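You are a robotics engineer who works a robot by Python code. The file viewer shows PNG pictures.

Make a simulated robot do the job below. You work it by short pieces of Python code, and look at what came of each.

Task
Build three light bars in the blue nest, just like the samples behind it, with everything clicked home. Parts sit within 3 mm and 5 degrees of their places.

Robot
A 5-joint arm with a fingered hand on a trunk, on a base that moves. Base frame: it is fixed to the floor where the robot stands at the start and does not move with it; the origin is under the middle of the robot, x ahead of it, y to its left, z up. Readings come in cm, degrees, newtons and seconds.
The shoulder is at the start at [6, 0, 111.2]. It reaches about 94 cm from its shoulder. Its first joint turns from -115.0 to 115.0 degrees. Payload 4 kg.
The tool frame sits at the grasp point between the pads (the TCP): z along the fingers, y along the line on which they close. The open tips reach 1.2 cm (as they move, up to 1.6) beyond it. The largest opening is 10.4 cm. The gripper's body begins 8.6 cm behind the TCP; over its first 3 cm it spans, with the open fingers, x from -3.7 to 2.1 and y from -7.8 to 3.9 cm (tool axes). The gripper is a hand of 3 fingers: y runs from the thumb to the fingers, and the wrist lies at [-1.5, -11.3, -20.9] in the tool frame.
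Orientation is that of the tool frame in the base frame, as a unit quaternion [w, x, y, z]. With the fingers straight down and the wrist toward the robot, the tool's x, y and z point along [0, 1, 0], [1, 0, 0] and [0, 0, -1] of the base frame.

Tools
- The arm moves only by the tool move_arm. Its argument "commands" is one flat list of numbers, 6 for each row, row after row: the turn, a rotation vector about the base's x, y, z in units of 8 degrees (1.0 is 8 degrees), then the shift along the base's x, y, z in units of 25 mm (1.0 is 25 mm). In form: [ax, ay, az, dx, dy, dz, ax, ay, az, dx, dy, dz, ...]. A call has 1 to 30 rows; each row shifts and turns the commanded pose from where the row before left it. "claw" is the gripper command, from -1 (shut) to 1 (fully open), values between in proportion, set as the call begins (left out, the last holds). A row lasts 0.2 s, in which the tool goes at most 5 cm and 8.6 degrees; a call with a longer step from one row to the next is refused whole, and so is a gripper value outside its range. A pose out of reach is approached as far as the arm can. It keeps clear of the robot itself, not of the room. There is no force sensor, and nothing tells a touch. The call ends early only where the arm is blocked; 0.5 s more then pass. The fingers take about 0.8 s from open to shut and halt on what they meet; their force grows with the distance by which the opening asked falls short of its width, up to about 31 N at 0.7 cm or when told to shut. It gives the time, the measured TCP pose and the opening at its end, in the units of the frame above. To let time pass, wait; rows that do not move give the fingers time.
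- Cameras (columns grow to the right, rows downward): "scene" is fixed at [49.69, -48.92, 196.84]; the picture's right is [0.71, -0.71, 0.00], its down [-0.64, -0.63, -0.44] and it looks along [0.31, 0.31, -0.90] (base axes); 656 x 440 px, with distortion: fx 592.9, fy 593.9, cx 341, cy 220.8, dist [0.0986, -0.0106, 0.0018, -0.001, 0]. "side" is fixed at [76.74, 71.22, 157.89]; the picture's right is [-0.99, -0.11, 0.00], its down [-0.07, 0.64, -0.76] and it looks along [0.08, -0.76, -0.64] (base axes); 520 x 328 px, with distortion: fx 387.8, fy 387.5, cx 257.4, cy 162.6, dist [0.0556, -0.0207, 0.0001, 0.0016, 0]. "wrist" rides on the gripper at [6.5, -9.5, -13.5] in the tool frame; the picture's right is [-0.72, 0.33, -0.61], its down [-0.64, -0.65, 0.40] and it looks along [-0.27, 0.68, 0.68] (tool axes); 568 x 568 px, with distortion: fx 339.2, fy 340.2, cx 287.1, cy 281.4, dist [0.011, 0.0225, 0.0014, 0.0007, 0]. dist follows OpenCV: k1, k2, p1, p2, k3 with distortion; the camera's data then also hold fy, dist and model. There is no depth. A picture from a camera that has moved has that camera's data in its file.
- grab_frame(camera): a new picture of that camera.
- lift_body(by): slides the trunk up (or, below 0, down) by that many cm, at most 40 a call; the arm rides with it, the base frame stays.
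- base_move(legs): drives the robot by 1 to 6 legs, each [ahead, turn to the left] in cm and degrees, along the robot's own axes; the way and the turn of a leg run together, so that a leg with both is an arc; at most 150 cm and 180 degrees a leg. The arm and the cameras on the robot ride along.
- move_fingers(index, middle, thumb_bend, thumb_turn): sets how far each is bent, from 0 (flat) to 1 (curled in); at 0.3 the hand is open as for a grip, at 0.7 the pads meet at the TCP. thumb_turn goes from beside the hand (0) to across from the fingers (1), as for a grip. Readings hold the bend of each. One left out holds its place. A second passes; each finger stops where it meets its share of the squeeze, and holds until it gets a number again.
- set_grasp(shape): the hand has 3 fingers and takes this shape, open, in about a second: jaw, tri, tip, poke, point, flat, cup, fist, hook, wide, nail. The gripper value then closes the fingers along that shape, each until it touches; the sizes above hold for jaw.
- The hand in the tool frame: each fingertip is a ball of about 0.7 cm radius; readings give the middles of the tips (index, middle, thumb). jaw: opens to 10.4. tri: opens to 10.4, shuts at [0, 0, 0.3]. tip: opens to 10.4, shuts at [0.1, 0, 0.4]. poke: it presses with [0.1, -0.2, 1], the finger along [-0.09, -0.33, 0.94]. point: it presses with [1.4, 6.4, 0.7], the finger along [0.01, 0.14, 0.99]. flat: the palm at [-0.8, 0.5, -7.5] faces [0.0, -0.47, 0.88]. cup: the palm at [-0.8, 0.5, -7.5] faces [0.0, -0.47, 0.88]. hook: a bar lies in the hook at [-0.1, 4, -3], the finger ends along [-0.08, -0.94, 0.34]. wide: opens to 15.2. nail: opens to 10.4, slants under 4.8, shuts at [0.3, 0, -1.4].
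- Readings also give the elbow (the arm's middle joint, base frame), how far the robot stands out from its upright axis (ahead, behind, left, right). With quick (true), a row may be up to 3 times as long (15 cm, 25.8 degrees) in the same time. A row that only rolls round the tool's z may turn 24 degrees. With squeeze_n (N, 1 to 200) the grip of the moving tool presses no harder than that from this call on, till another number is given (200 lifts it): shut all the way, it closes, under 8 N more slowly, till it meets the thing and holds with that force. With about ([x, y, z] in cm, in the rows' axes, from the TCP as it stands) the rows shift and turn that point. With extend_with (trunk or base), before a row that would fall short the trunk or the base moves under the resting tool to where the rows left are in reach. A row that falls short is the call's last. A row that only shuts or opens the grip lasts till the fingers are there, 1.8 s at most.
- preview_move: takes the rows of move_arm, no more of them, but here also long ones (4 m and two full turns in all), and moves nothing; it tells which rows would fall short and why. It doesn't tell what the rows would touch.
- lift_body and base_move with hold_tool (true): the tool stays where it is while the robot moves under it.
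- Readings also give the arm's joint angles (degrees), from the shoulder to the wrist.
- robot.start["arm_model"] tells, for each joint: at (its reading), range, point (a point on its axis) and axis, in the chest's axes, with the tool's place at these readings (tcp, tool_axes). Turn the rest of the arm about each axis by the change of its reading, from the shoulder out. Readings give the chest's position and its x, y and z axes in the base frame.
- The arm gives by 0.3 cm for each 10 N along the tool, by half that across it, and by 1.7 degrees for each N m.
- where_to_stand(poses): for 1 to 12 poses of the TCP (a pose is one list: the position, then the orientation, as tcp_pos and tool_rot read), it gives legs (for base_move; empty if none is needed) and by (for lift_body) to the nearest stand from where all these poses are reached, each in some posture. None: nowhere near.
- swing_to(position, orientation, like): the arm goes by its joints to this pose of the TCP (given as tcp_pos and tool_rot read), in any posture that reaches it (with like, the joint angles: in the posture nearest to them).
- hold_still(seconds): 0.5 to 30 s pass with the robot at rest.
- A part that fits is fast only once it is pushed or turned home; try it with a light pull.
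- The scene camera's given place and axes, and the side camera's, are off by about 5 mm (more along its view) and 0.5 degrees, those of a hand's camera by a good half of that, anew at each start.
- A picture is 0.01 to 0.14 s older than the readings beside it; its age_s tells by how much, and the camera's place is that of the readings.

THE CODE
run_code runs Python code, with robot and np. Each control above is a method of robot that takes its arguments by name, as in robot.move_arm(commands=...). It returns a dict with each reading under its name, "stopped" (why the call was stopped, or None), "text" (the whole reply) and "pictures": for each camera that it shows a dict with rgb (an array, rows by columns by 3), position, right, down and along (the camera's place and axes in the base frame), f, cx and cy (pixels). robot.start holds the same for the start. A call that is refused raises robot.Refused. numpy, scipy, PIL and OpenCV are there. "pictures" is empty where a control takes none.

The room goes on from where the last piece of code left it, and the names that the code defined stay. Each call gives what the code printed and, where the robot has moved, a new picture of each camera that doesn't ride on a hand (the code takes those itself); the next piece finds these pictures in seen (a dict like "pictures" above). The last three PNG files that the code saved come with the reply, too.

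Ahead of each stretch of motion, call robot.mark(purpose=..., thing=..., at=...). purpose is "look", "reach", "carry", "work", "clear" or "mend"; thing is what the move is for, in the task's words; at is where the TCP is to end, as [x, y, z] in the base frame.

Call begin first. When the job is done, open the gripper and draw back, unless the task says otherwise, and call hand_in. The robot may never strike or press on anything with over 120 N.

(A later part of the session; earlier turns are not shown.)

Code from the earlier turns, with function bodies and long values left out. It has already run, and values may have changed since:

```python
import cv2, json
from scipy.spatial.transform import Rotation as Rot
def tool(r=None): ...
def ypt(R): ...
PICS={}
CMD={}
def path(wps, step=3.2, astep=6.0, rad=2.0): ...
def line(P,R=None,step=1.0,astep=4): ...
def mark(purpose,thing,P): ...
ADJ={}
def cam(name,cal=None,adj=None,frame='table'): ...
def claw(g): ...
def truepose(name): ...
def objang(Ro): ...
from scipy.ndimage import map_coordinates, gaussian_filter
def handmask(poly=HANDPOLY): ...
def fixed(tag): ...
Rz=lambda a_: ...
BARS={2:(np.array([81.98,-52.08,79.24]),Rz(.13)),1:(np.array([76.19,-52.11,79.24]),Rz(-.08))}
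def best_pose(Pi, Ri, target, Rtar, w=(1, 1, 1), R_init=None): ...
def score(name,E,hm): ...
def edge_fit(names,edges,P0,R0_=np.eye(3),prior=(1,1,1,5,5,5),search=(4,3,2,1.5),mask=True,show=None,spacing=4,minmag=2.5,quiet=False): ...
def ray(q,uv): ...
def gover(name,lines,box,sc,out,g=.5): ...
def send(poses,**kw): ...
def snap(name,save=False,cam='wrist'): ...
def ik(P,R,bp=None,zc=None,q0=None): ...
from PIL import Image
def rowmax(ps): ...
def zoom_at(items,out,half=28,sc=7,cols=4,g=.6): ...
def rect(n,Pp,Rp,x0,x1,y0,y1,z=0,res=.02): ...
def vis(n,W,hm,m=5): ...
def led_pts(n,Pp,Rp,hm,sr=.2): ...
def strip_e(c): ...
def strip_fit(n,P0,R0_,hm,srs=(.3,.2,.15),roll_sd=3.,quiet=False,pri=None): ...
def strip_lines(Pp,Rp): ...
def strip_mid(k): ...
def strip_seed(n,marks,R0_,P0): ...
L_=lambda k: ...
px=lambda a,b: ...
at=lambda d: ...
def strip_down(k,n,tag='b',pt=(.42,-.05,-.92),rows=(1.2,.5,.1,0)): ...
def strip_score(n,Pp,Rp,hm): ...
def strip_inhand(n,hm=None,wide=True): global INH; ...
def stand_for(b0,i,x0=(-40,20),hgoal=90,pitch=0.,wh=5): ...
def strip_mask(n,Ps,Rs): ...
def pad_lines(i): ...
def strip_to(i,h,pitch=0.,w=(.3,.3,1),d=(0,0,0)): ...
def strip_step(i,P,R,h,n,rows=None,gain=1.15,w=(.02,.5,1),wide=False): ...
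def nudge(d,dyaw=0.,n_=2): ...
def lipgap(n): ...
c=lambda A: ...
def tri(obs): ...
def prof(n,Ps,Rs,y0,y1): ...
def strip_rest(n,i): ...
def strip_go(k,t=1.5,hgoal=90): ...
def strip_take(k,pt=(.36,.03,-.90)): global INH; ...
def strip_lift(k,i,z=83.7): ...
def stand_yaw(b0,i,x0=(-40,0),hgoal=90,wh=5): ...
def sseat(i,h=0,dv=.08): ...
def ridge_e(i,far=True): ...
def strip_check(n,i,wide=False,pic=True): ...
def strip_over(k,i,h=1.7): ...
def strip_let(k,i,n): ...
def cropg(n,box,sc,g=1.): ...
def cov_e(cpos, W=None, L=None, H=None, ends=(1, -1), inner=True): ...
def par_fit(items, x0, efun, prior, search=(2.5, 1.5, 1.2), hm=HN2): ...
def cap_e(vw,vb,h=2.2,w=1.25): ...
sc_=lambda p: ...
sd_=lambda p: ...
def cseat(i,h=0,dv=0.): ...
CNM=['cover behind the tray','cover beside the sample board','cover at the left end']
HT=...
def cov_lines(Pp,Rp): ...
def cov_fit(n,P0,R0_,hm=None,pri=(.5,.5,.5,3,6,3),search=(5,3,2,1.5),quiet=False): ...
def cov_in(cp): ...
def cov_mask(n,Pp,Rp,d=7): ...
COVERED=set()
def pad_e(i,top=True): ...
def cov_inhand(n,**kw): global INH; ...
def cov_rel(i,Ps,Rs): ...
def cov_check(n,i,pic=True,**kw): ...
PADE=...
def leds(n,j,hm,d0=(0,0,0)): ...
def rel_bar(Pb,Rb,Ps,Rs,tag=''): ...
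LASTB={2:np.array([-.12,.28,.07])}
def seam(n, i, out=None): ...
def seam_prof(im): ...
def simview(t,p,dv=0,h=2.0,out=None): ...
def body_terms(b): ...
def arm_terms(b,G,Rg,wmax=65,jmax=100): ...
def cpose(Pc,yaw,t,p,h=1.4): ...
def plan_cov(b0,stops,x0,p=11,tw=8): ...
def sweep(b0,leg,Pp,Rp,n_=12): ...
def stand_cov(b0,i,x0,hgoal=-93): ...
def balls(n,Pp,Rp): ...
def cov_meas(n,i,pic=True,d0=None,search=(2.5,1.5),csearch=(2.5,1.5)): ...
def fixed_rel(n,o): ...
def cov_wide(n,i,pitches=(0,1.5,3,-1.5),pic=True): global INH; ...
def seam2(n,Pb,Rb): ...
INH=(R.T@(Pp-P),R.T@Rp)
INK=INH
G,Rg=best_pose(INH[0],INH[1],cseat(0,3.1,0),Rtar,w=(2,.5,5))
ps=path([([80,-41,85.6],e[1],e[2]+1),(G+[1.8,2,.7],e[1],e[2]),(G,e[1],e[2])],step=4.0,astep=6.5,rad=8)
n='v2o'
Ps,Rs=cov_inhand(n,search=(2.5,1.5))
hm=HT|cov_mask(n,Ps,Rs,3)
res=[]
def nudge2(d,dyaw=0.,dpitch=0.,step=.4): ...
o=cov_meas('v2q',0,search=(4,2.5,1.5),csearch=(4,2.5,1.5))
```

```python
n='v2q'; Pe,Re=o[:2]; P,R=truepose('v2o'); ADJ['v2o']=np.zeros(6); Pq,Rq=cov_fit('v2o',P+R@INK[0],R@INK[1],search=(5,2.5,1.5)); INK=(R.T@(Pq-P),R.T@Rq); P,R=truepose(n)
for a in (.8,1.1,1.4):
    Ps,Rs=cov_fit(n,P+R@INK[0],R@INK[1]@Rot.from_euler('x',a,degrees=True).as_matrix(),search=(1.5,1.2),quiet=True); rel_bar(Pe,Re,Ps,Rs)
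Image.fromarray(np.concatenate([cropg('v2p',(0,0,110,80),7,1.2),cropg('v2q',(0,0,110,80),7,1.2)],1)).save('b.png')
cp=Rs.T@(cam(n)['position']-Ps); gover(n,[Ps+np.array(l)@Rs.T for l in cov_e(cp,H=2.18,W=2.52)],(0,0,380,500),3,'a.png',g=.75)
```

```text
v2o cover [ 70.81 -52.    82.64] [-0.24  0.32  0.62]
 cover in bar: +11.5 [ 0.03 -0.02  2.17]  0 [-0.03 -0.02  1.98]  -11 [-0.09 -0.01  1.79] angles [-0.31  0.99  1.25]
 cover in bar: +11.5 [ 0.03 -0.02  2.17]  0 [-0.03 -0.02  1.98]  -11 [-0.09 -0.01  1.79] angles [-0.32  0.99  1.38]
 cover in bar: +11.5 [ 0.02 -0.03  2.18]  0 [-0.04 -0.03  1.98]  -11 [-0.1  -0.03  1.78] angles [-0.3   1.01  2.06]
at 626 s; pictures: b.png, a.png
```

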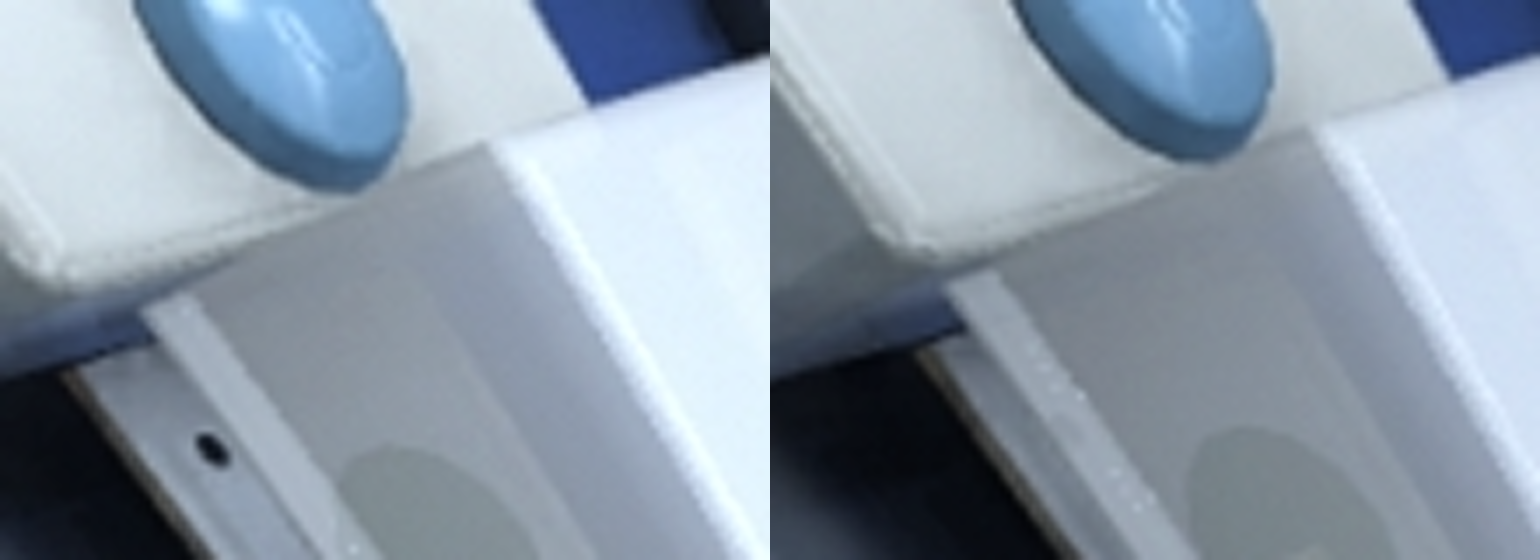

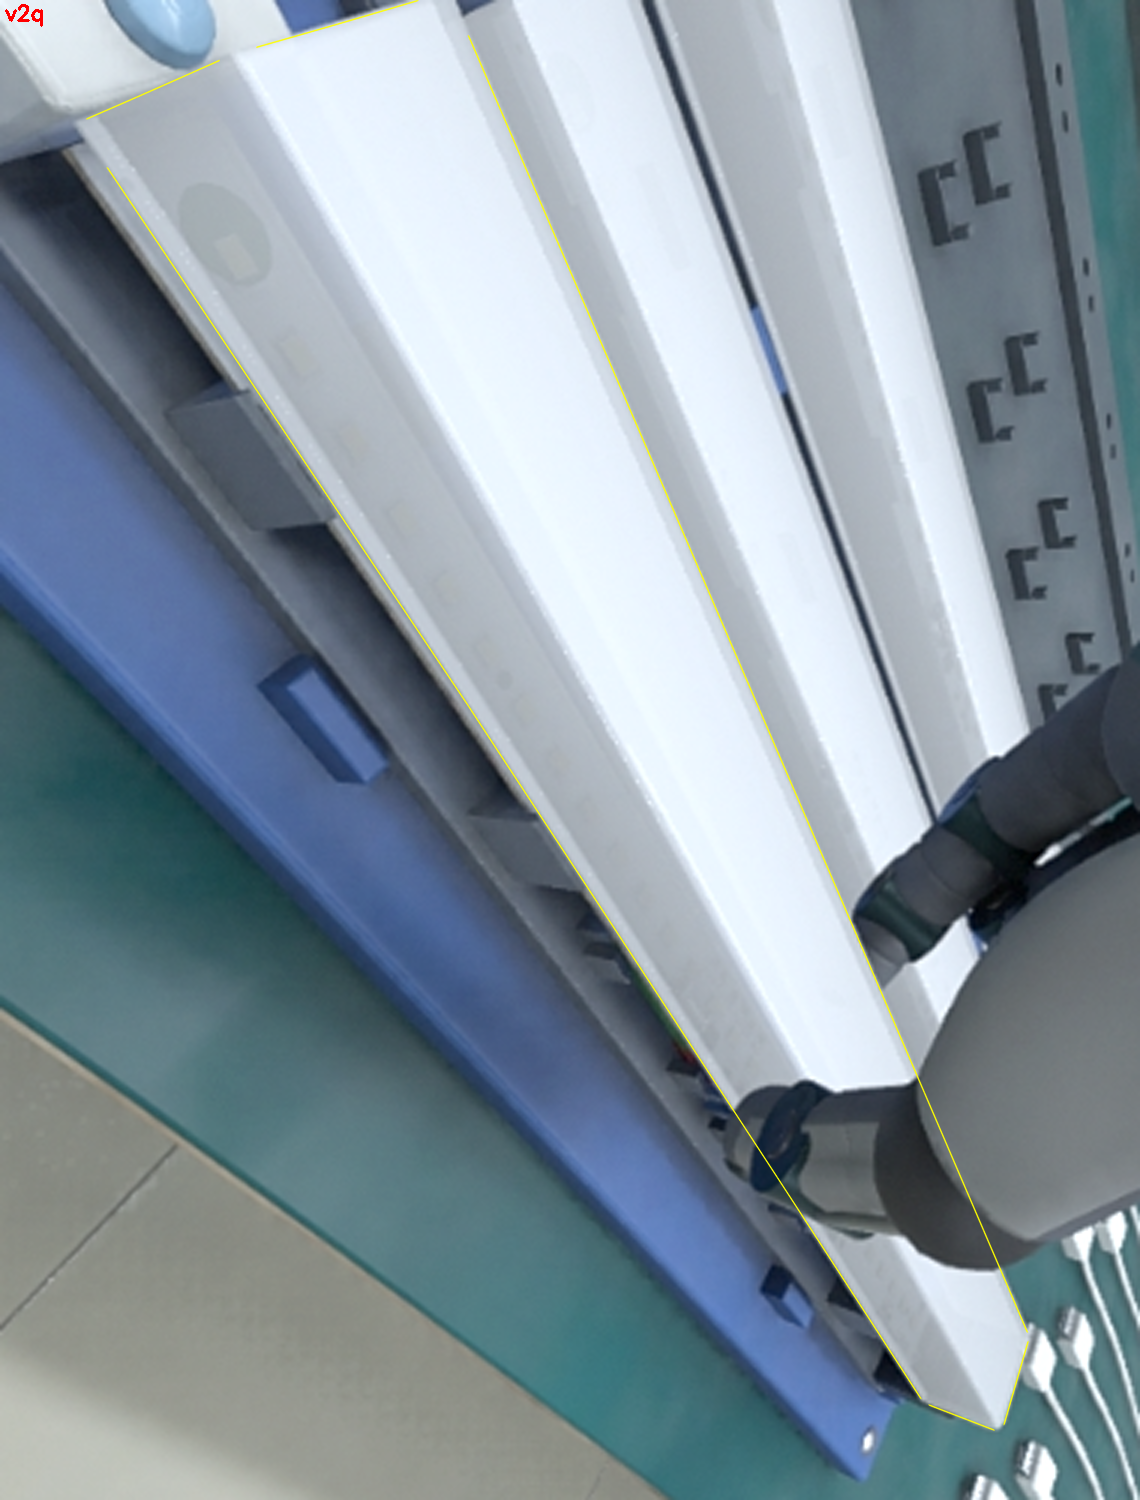

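```python
INH=(R.T@(Ps-P),R.T@Rs); LASTB[0]=Pe-BARS[0][0]
mark('work','cover on the near bar: slide in and press home',CMD['P']+[0,-.15,-2.0])
ps=nudge2([.05,-.16,0],.2); r=send(ps+[(ps[-1][0]+[0,0,z_],ps[-1][1]) for z_ in (-.1,-.35,-.65)]); snap('v2s')
def cov_wide0(n,pitches=(0,-1,1,2,-2)):
    global INH
    ADJ[n]=np.zeros(6); P,R=truepose(n); res=[]
    for a in pitches:
        Ps,Rs=cov_fit(n,P+R@INH[0],R@INH[1]@Rot.from_euler('x',a,degrees=True).as_matrix(),search=(4,2.5,1.5),quiet=True); cp=Rs.T@(cam(n)['position']-Ps)
        res.append((score(n,[Ps+np.array(l)@Rs.T for l in cov_e(cp,H=2.18,W=2.52)+cov_in(cp)],HT),Ps,Rs))
    print([round(float(x[0]),1) for x in res]); _,Ps,Rs=max(res,key=lambda x:x[0]); INH=(R.T@(Ps-P),R.T@Rs); hm=HT|cov_mask(n,Ps,Rs,3); balls(n,Ps,Rs)
    # the nest, from edges that stay in view
    Pn,Rn=edge_fit(n,NESTE,BARS[0][0]+LASTB[0],Rz(-.1)@Rot.from_euler('x',.28,degrees=True).as_matrix(),prior=(.2,.2,.2,.1,.01,.1),mask=hm,spacing=1,search=(5,2.5,1.5),minmag=1.5); rel_bar(Pn,Rn,Ps,Rs); cp=Rs.T@(cam(n)['position']-Ps)
    gover(n,[Pn+np.array(l)@Rn.T for l in NESTE]+[Ps+np.array(l)@Rs.T for l in cov_e(cp,H=2.18,W=2.52)],(0,0,380,500),3,'a.png',g=.75); return Pn,Rn,Ps,Rs
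# marks on the nest, taken from the earlier picture in which the pads were fitted
def on_bar(n,uv,Pb,Rb,z):
    q=cam(n); d=Rb.T@ray(q,(np.array(uv)+.5)/3-.5); c0=Rb.T@(q['position']-Pb); return c0+d*(z-c0[2])/d[2]
g0=[on_bar('v2q',p,Pe,Re,-.43) for p in ((258,686),(335,779),(761,1281),(785,1319))]; print(np.round(g0,2))
NESTE=[[g0[0]+[0,-.1,0],g0[1]+[0,.1,0]],[g0[2]+[0,-.1,0],g0[3]+[0,.1,0]],[g0[0],g0[0]+[0,0,.35]],[g0[1],g0[1]+[0,0,.35]]]+[[[-1.3,v0,-.43],[-1.3,v1,-.43]] for v0,v1 in ((14,10),(7,0),(0,-7))]+PADE[6:]
o=cov_wide0('v2s')
```

```text
left over [-0.02  0.31 -0.  ] tool [  1.59 -32.45   9.26]
t=626.9 P=[ 70.16 -51.7   82.52] ypt=[  1.6 -32.5   9.2] err=[0.02 0.1  0.07] gap=2.26 base=[ 36.07  -9.75 -94.51] zc=111.15 stop=None
[[-1.99  9.22 -0.43]
 [-2.    7.69 -0.43]
 [-1.78 -7.98 -0.43]
 [-1.91 -9.77 -0.43]]
[23.2, 23.1, 23.1, 18.4, 22.0]
   balls [[1.75, -0.03, 1.09], [-1.88, 0.33, 1.56]] [[0.05, 1.9, 0.37], [-0.82, -0.21, -5.84], [0.12, -1.78, 0.24]]
fit [ 70.17 -51.75  79.77] angles [-0.15  0.32  0.  ] n 839 med 0.13 sd [0.02 0.02 0.04 0.09 0.01 0.05]
 cover in bar: +11.5 [-0.03 -0.26  1.16]  0 [ 0.06 -0.26  1.09]  -11 [ 0.14 -0.26  1.02] angles [0.44 0.35 1.5 ]
at 627 s; pictures: scene, side, a.png
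```

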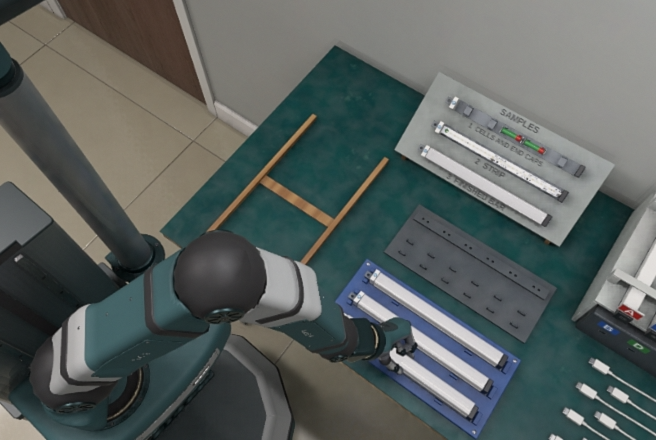

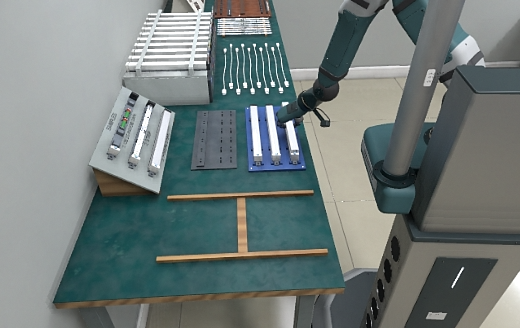

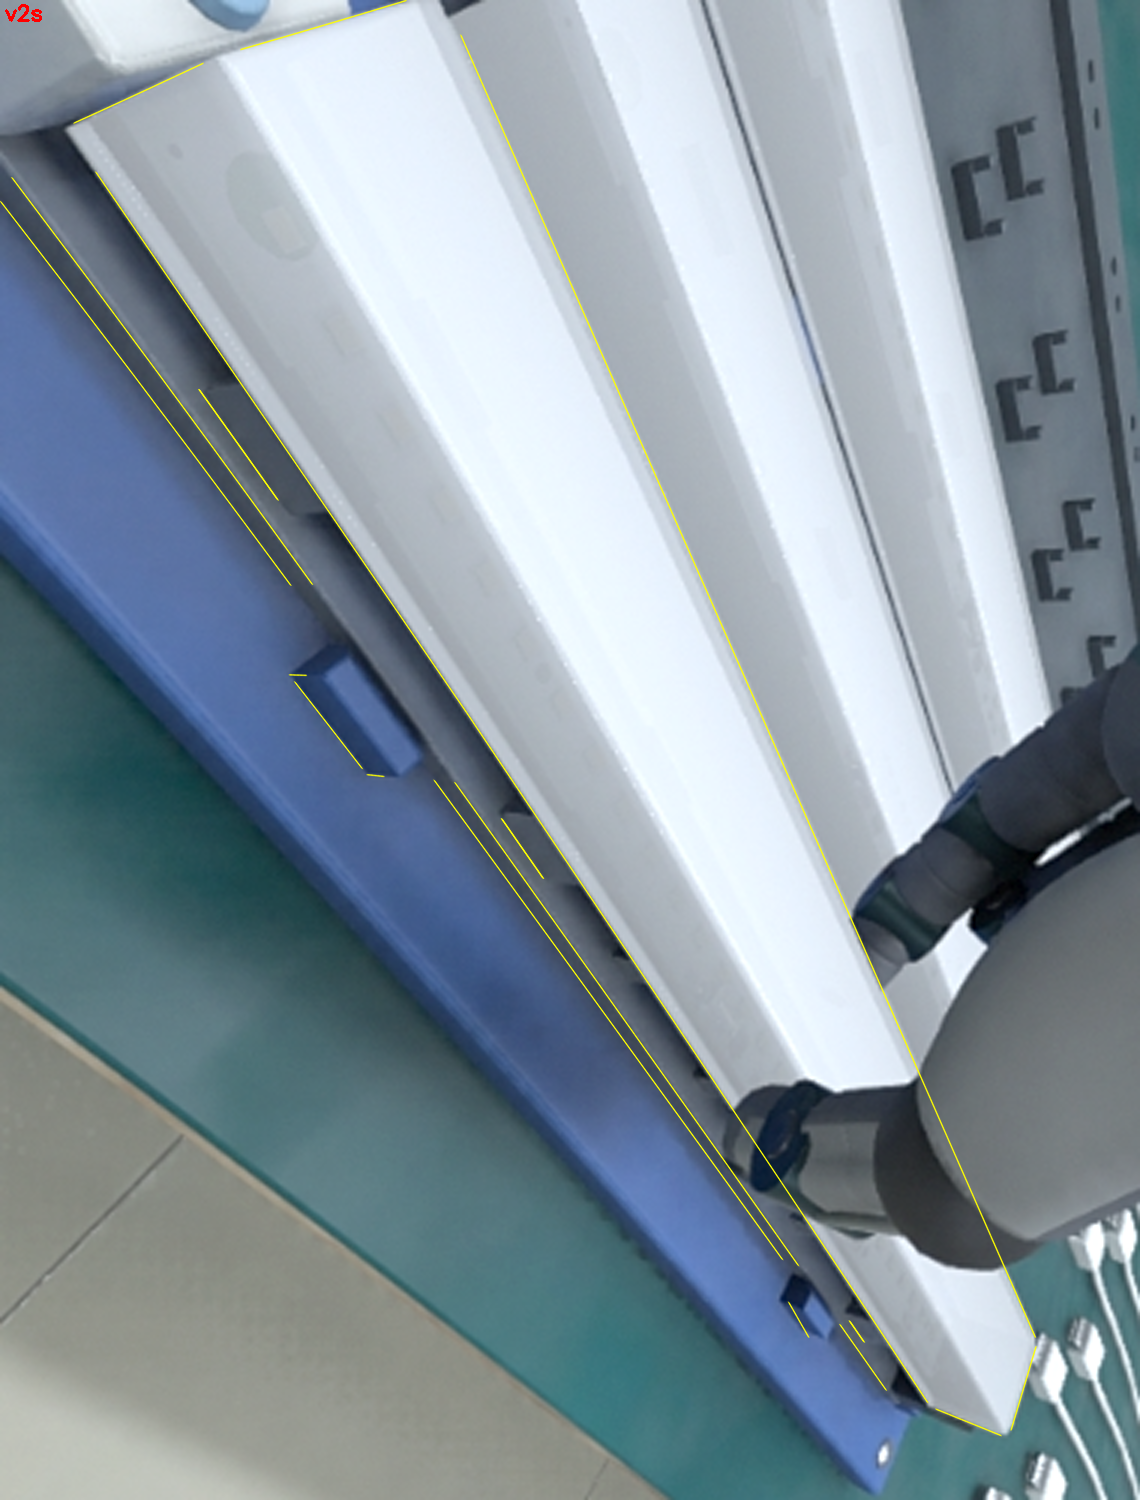

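```python
n='v2s'; Ps,Rs=o[2:]; hm=HT|cov_mask(n,Ps,Rs,3)
Pe,Re=edge_fit(n,PADE+NESTE[:4],BARS[0][0]+LASTB[0]+[0,.03,.05],Rz(-.1)@Rot.from_euler('x',.28,degrees=True).as_matrix(),prior=(.1,.1,.05,.1,.01,.1),mask=hm,spacing=1,search=(2.5,1.5),minmag=1.5); rel_bar(Pe,Re,Ps,Rs); LASTB[0]=Pe-BARS[0][0]
r=send(line(CMD['P']+[0,0,-.75],step=.38)); print('lag',tool()[0][2]-CMD['P'][2])
if tool()[0][2]-CMD['P'][2]<.25:
    r=send(line(CMD['P']+[0,0,-1.2],step=.3),squeeze_n=22,claw=-1)
snap('v2u'); n='v2u'; ADJ[n]=np.zeros(6); Ps,Rs=cov_inhand(n,search=(5,3,1.5)); balls(n,Ps,Rs)
Rl=Rz(objang(Rs)[0])@Rot.from_euler('x',objang(Rs)[1],degrees=True).as_matrix(); im=seam2(n,Ps,Rl); seam_prof(im); Image.fromarray(np.clip(im[::-1,::-1],0,255).astype(np.uint8)).save('b.png'); Image.fromarray(cropg(n,(0,0,380,500),3,.8)).save('a.png')
```

```text
fit [ 70.33 -51.89  79.48] angles [-0.1  0.4  0. ] n 569 med 0.11 sd [0.01 0.01 0.02 0.07 0.01 0.03]
 cover in bar: +11.5 [-0.18 -0.12  1.44]  0 [-0.1  -0.12  1.38]  -11 [-0.02 -0.12  1.33] angles [0.4  0.27 1.5 ]
t=627.8 P=[ 70.16 -51.74  81.66] ypt=[  1.6 -32.5   9.2] err=[ 0.02  0.06 -0.04] gap=2.26 base=[ 36.06  -9.75 -94.51] zc=111.15 stop=None
lag -0.04206272613105
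t=628.9 P=[ 70.38 -51.57  80.79] ypt=[  1.8 -32.7   9.1] err=[0.25 0.24 0.29] gap=2.13 base=[ 36.09  -9.55 -94.47] zc=111.12 stop=None
v2u cover [ 70.44 -51.95  79.49] [0.19 0.08 2.86]
  in tool [0.46 0.23 1.32] rel [ 3.94 32.66 -6.88] apart 3.62
   balls [[1.7, 0.05, 1.02], [-1.9, -0.06, 1.46]] [[-0.05, 1.84, 0.27], [-0.82, -0.21, -5.84], [-0.39, -1.78, 0.32]]
[(12.5, -0.4, 0.14), (7, -0.38, 0.14), (3, -0.64, 0.14), (-7, -0.76, 0.12), (-12.5, -0.44, 0.14)]
at 629 s; pictures: scene, side, b.png, a.png
```

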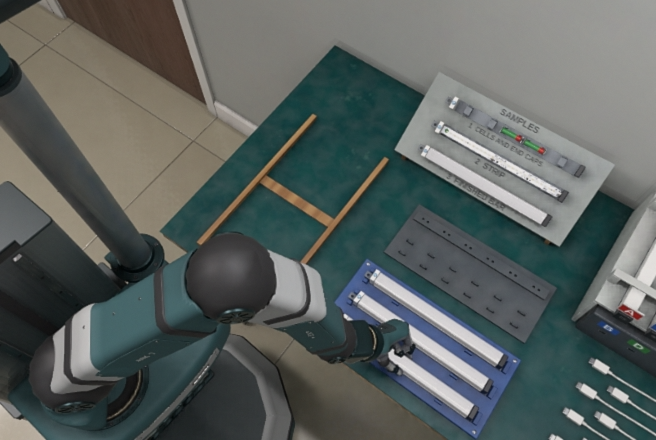

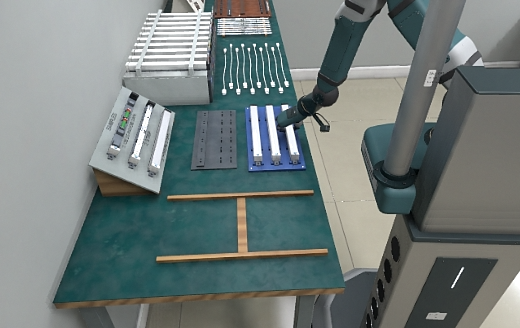

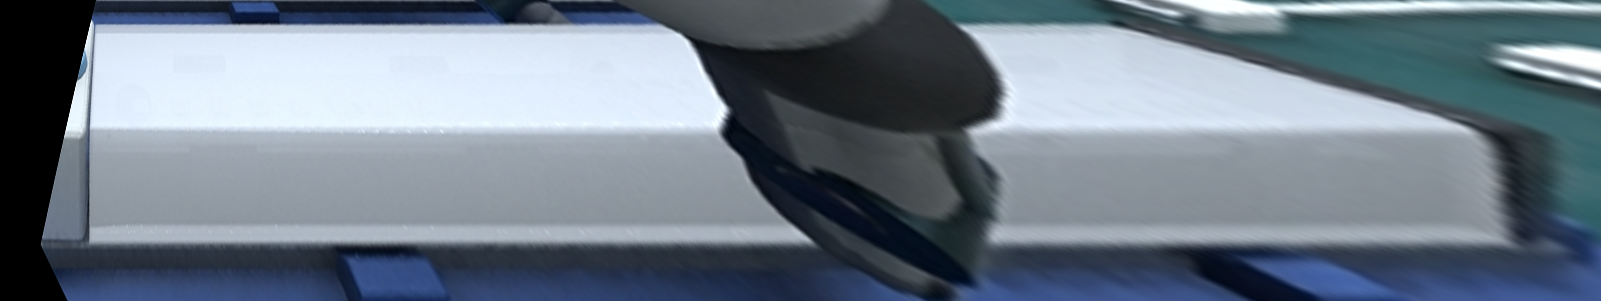

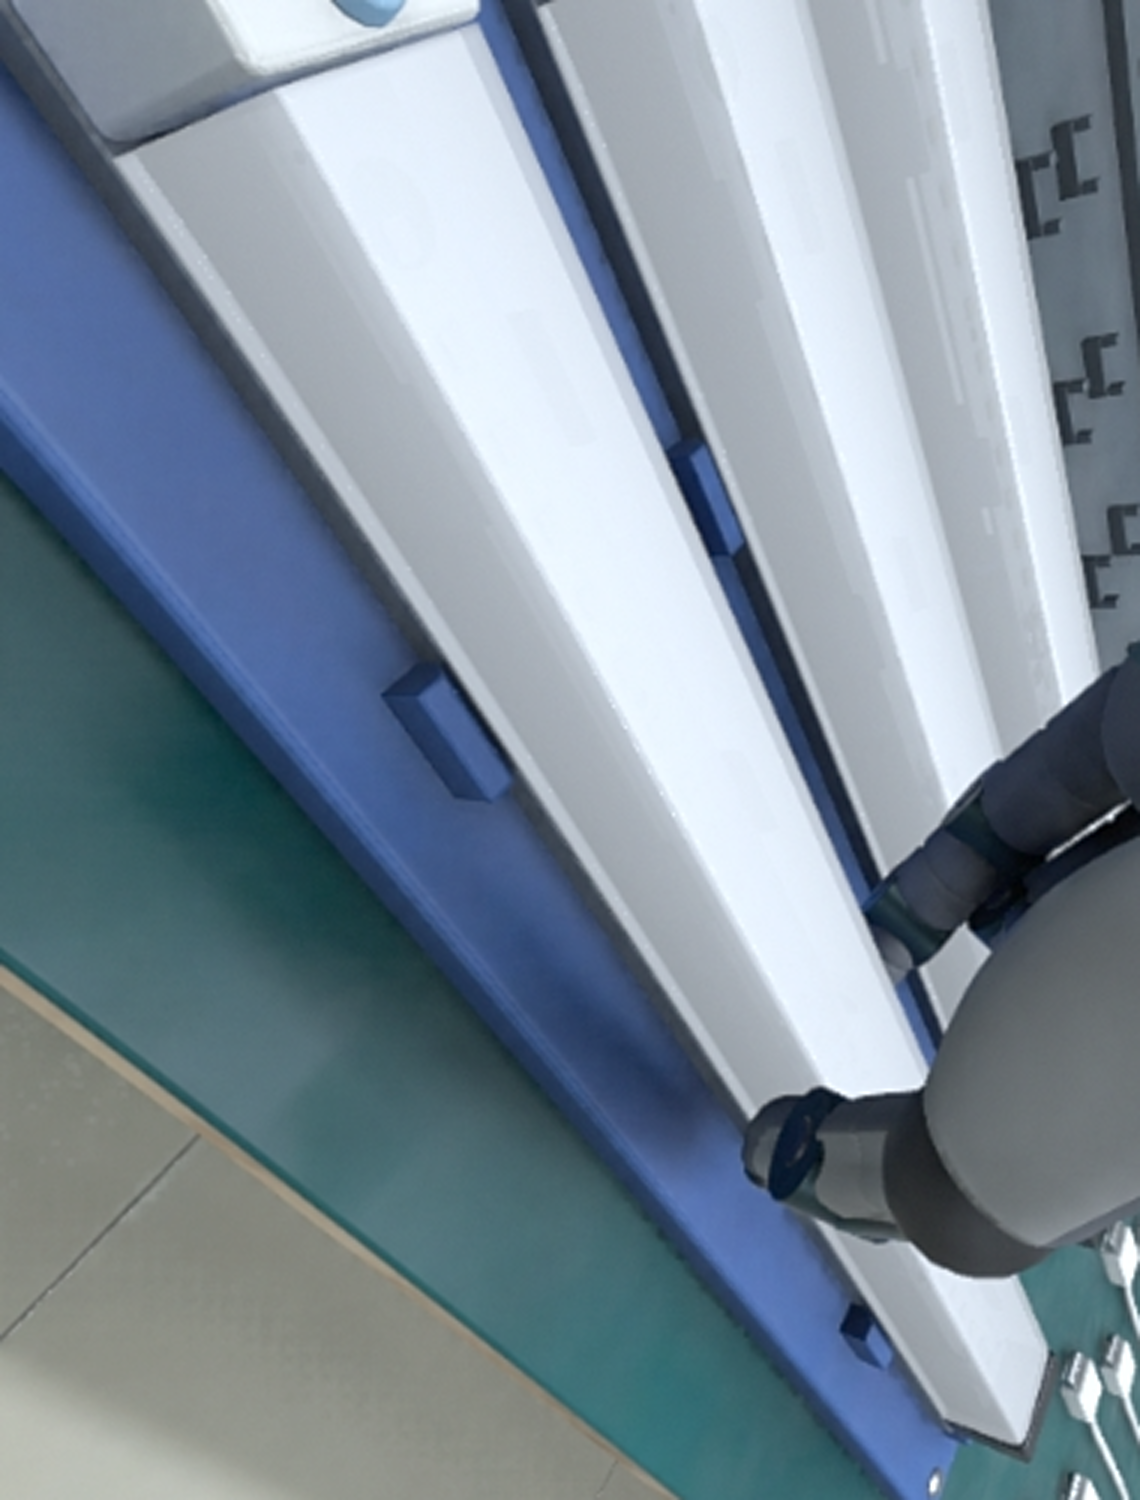

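```python
r=send(line(CMD['P']+[0,0,-.3],step=.3)); snap('v2w'); print(r['fingertips']); z0=tool()[0][2]
mark('work','cover on the near bar: light pull to try the click',CMD['P']+[0,0,1.0])
G=CMD['P'].copy(); G[2]=z0+.48; r=send(line(G,step=.45)); snap('v2v'); print(r['fingertips'])
Image.fromarray(np.concatenate([cropg(n,(0,0,200,280),3,.7) for n in ('v2u','v2w','v2v')],1)).save('a.png')
Image.fromarray(np.concatenate([cropg(n,(270,420,370,510),6,.55) for n in ('v2u','v2w','v2v')],1)).save('b.png')
```

```text
t=629.4 P=[ 70.42 -51.61  80.74] ypt=[  1.7 -32.8   9. ] err=[0.28 0.19 0.54] gap=2.13 base=[ 36.05  -9.55 -94.52] zc=111.13 stop=None
[[0.03, 1.71, 0.32], [-0.82, -0.21, -5.84], [-0.2, -1.71, 0.34]]
t=630.5 P=[ 70.32 -51.71  81.12] ypt=[  2.  -32.5   9.3] err=[ 0.18  0.1  -0.1 ] gap=2.12 base=[ 36.11  -9.75 -94.51] zc=111.17 stop=None
[[0.14, 1.7, 0.3], [-0.82, -0.21, -5.84], [0.0, -1.79, 0.27]]
at 631 s; pictures: scene, side, a.png, b.png
```

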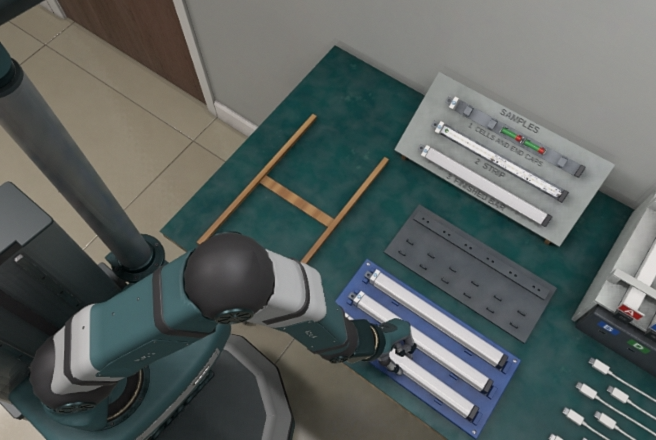

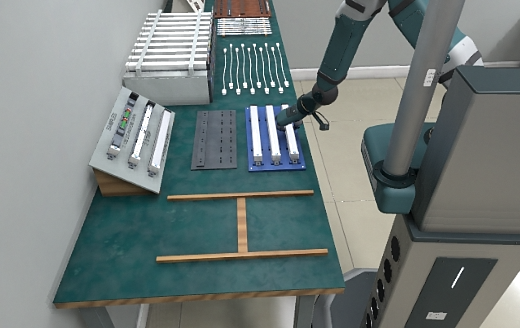

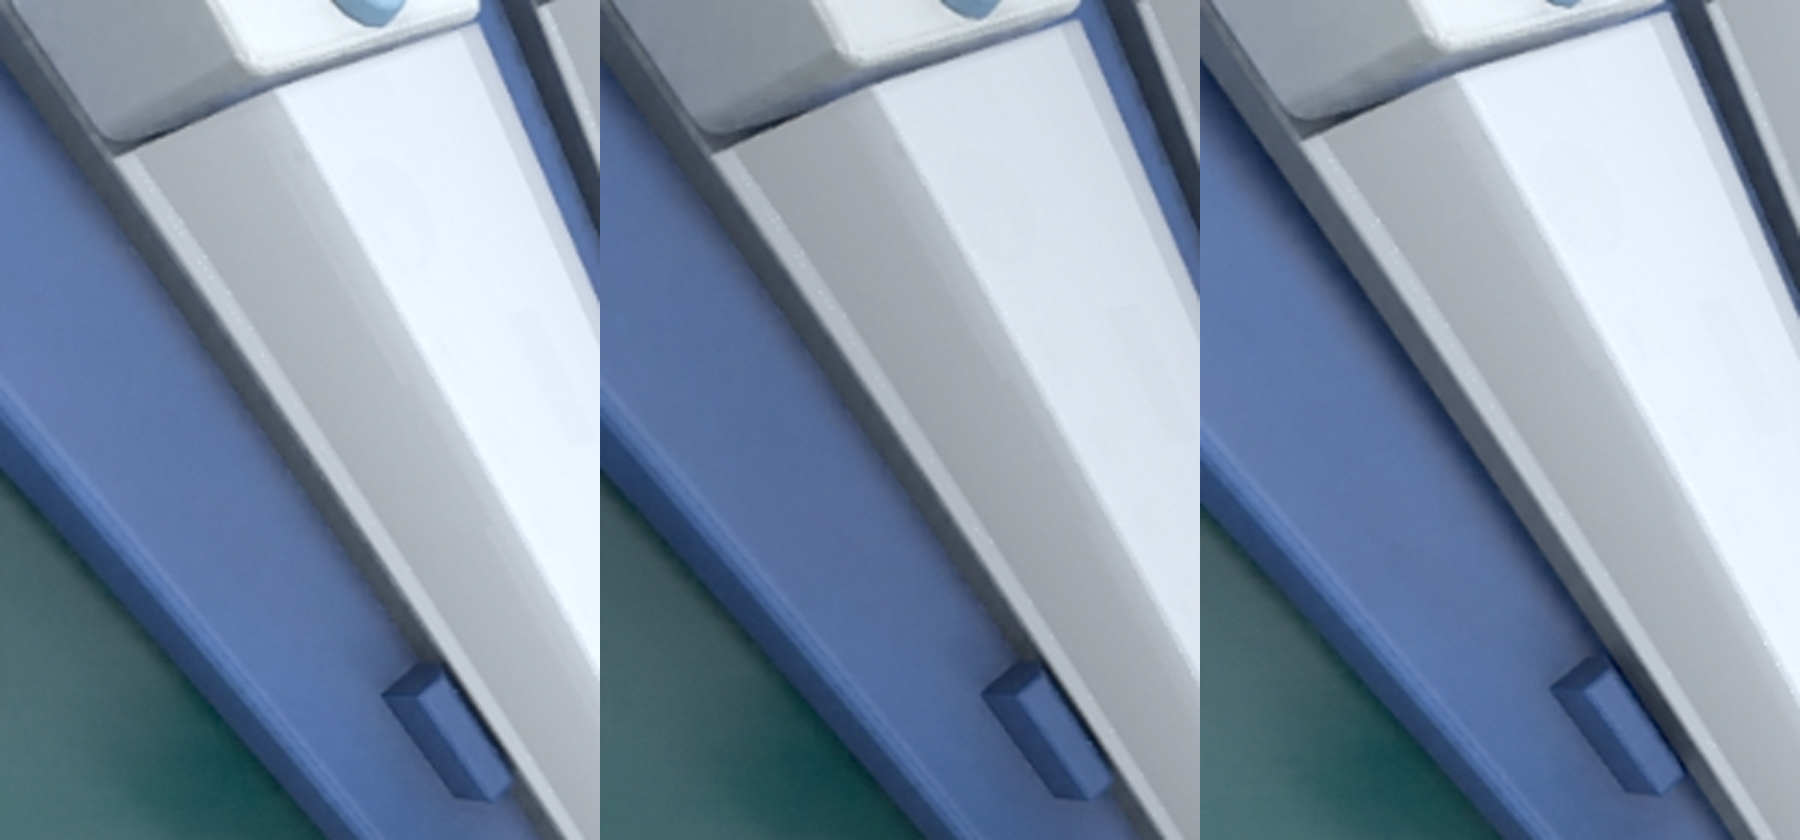

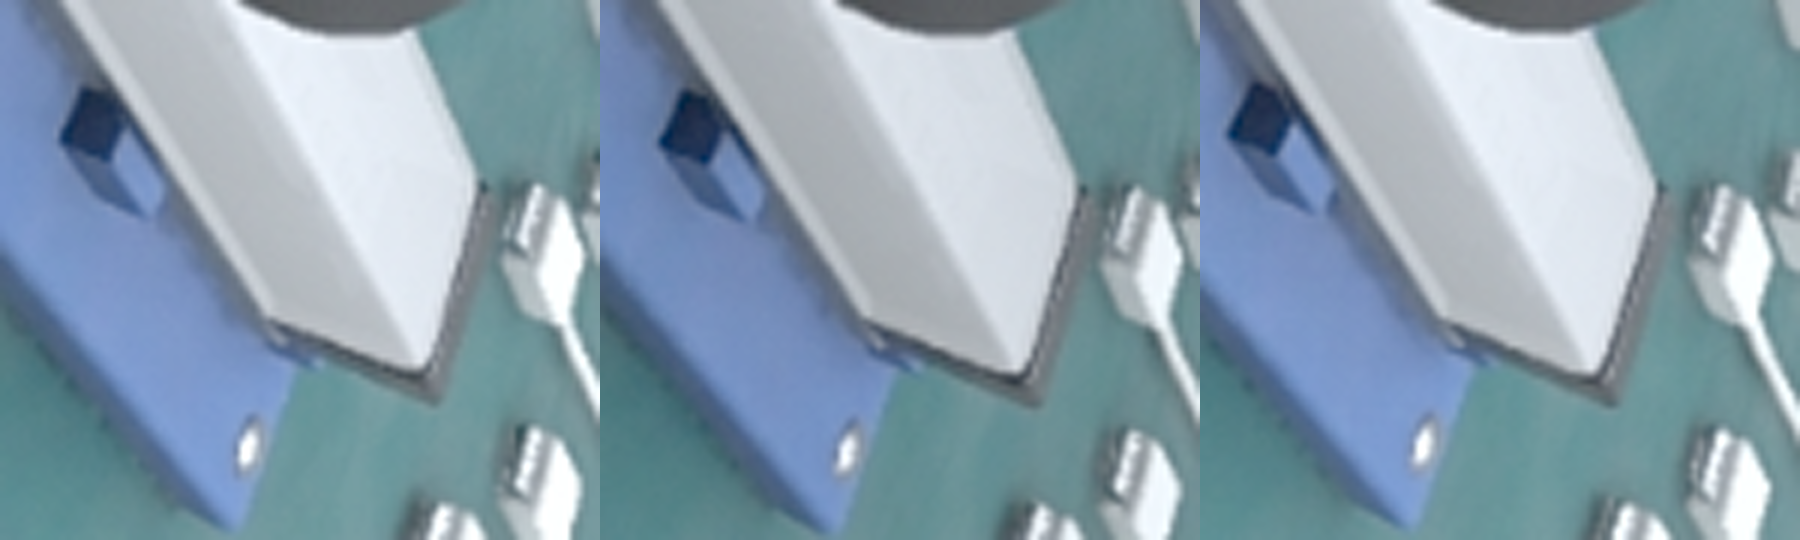

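```python
G=CMD['P']+[0,0,-.42]; Rg=CMD['R']; e=ypt(Rg); Gf=np.array([65.5,-47.5,95.]); mark('clear',CNM[2],Gf)
r=send([(G,Rg)]*2); r=send([(G,Rg)]*2,claw=claw(3.3),squeeze_n=10); print(r['fingertips'])
r=send([(G+[0,0,z_],Rg) for z_ in (.7,2.2,4.4)]); snap('v2y'); COVERED.add(0)
ps=path([(Gf,e[1]+6,e[2])],step=3.2); print(len(ps),rowmax(ps),ik(*ps[-1]))
r=send(ps,claw=1); snap('fin'); fixed('n15')
Image.fromarray(cropg('fin',(0,0,568,568),2,.85)).save('a.png'); Image.fromarray(cropg('v2y',(0,0,568,568),2,.85)).save('b.png')
```

```text
t=631.0 P=[ 70.38 -51.73  81.06] ypt=[  1.9 -32.6   9.2] err=[0.24 0.08 0.26] gap=2.09 base=[ 36.07  -9.7  -94.51] zc=111.2 stop=None
t=632.5 P=[ 70.17 -51.98  80.77] ypt=[  1.8 -32.6   9.2] err=[ 0.04 -0.17 -0.03] gap=3.23 base=[ 36.11  -9.75 -94.51] zc=111.18 stop=None
[[-0.05, 2.41, 0.4], [-0.92, -0.35, -4.79], [-0.04, -2.49, 0.28]]
t=633.6 P=[ 70.13 -51.77  85.04] ypt=[  1.6 -32.6   9.2] err=[-0.01  0.04 -0.16] gap=3.23 base=[ 36.12  -9.75 -94.51] zc=111.18 stop=None
5 (np.float64(2.21), np.float64(2.92)) (array([-49.76,  10.67, 137.22,  -5.47, -46.9 ]), np.float64(0.00019521627525196636))
t=634.9 P=[ 65.58 -47.57  94.98] ypt=[ -4.4 -26.8   9.1] err=[ 0.08 -0.07 -0.02] gap=9.39 base=[ 36.08  -9.72 -94.51] zc=111.18 stop=None
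at 636 s; pictures: scene, side, a.png, b.png
```

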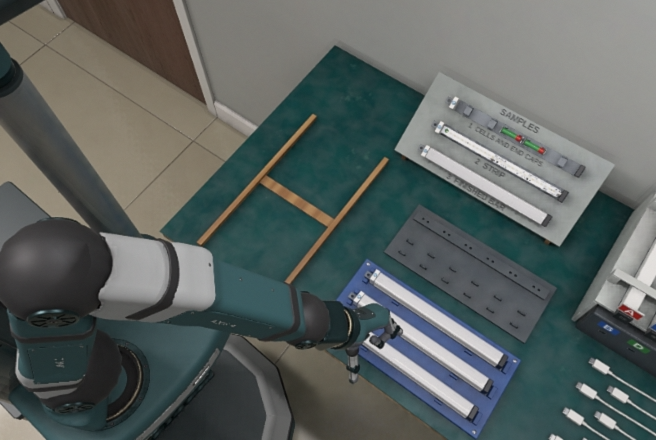

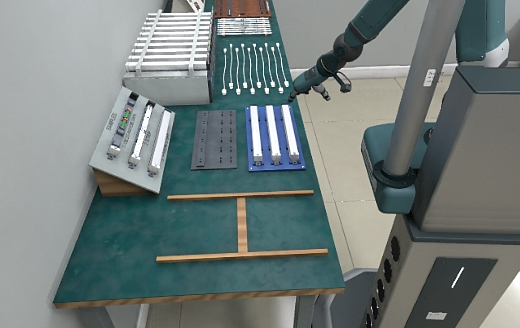

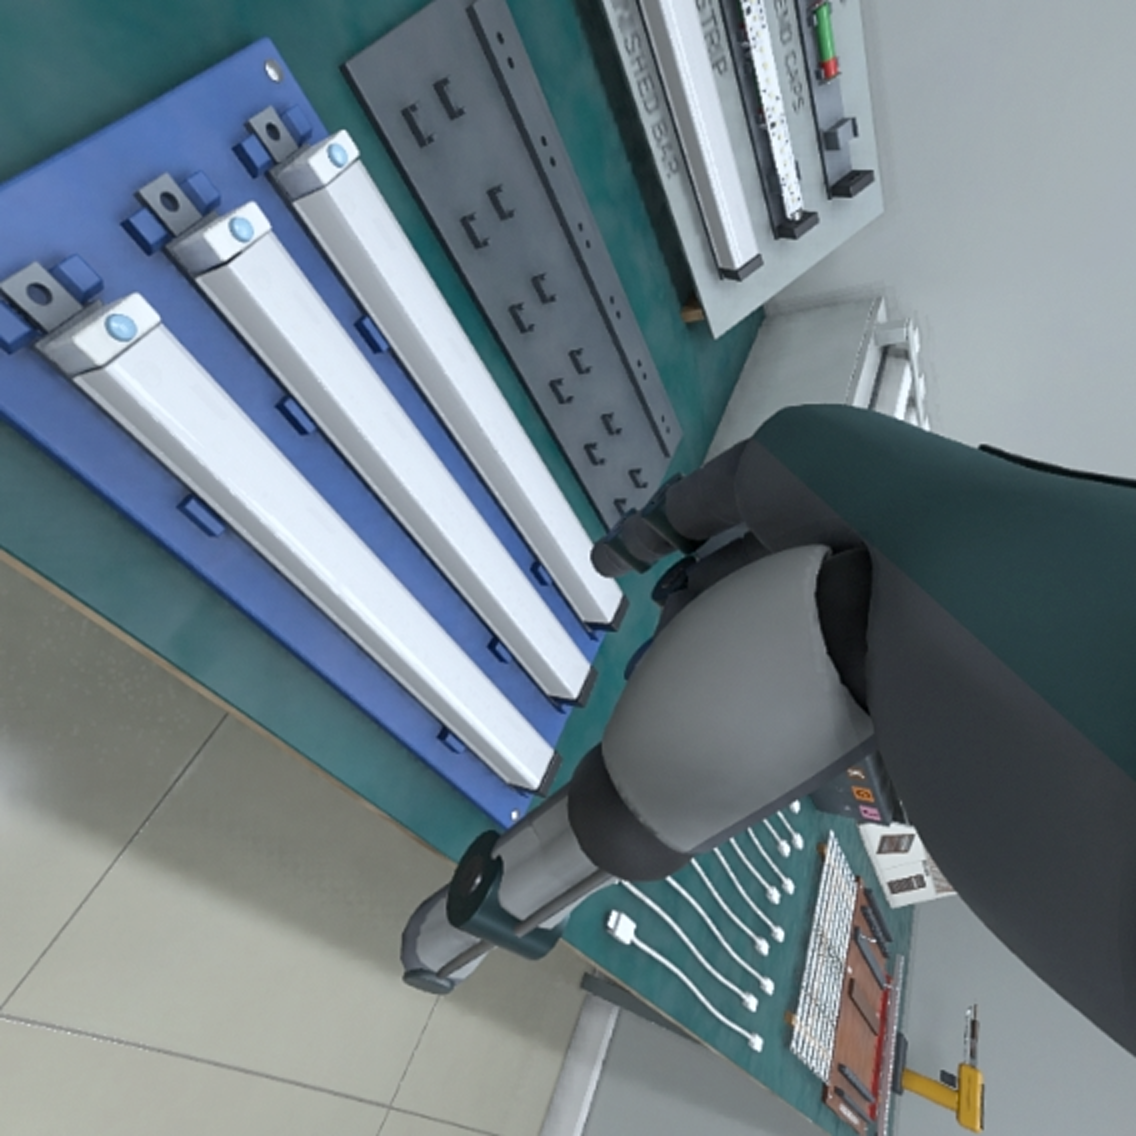

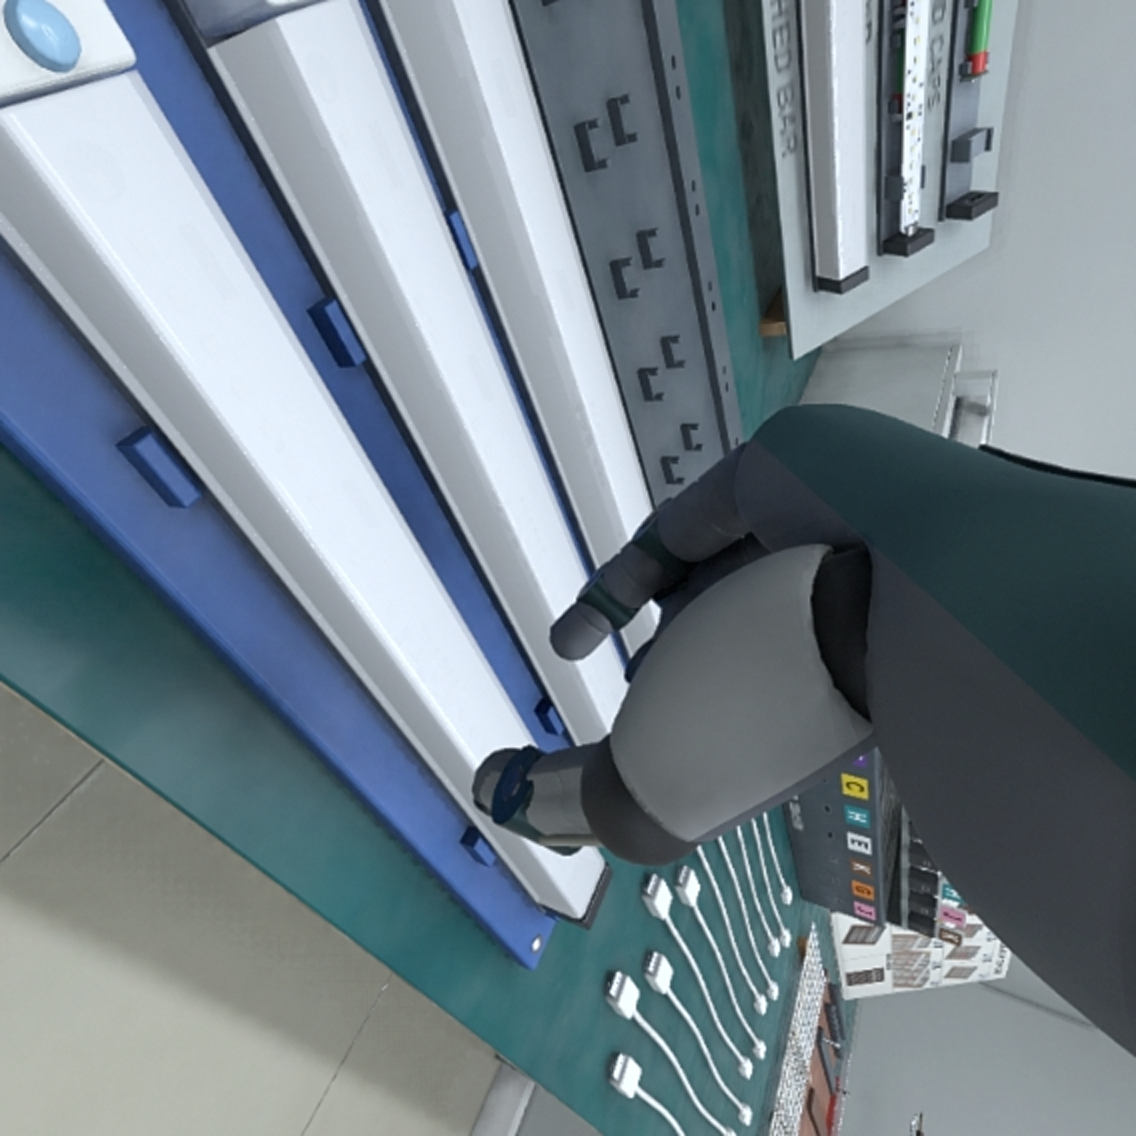

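```python
HF=handmask(np.array([[568,232],[430,198],[385,198],[365,220],[320,243],[290,270],[292,292],[310,300],[296,370],[235,420],[198,460],[205,500],[285,480],[350,432],[436,380],[452,432],[490,480],[568,537]]))
n='fin'; ADJ[n]=np.zeros(6)
for i in range(3):
    Pq,Rq=cov_fit(n,cseat(i)+[-.05,.1,.05],BARS[i][1],hm=HF,search=(3,2,1.5),quiet=True); print(i,(Pq-BARS[i][0]).round(2),objang(Rq).round(2))
ims=[]
for i in range(3):
    Rw=BARS[i][1]@np.array([[0,0,-1],[0,1,0],[1,0,0]]).astype(float); im,X,Y=rect(n,cseat(i)+[-1.35,.1,.05],Rw,-1.5,4.5,-17,19,0,.025); ims.append(im[::-1,::-1])
Image.fromarray((255*(np.clip(np.concatenate(ims,0),0,255)/255)**.75).astype(np.uint8)).save('a.png')
A=np.concatenate([PICS['scene0']['rgb'],PICS['n15scene']['rgb']],1); Bm=np.concatenate([PICS['side0']['rgb'],PICS['n15side']['rgb']],1); Bm=cv2.resize(Bm,(A.shape[1],int(Bm.shape[0]*A.shape[1]/Bm.shape[1])))
Image.fromarray(np.concatenate([A,Bm],0)).save('b.png')
D=[np.clip(np.abs(gaussian_filter(PICS[a]['rgb'].astype(float).mean(2),.8)/PICS[a]['rgb'].mean()-gaussian_filter(PICS[b]['rgb'].astype(float).mean(2),.8)/PICS[a]['rgb'].mean())*400,0,255).astype(np.uint8) for a,b in (('scene0','n15scene'),('side0','n15side'))]
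Image.fromarray(np.concatenate([D[0],cv2.resize(D[1],(697,440))],1)).save('c.png')
```

```text
0 [-0.08 -0.09 -0.15] [-0.27 -0.    1.6 ]
1 [-0.09  0.1  -0.08] [0.13 0.24 1.29]
2 [-0.23  0.09  0.1 ] [0.8  0.94 1.18]
at 636 s; pictures: a.png, b.png, c.png
```

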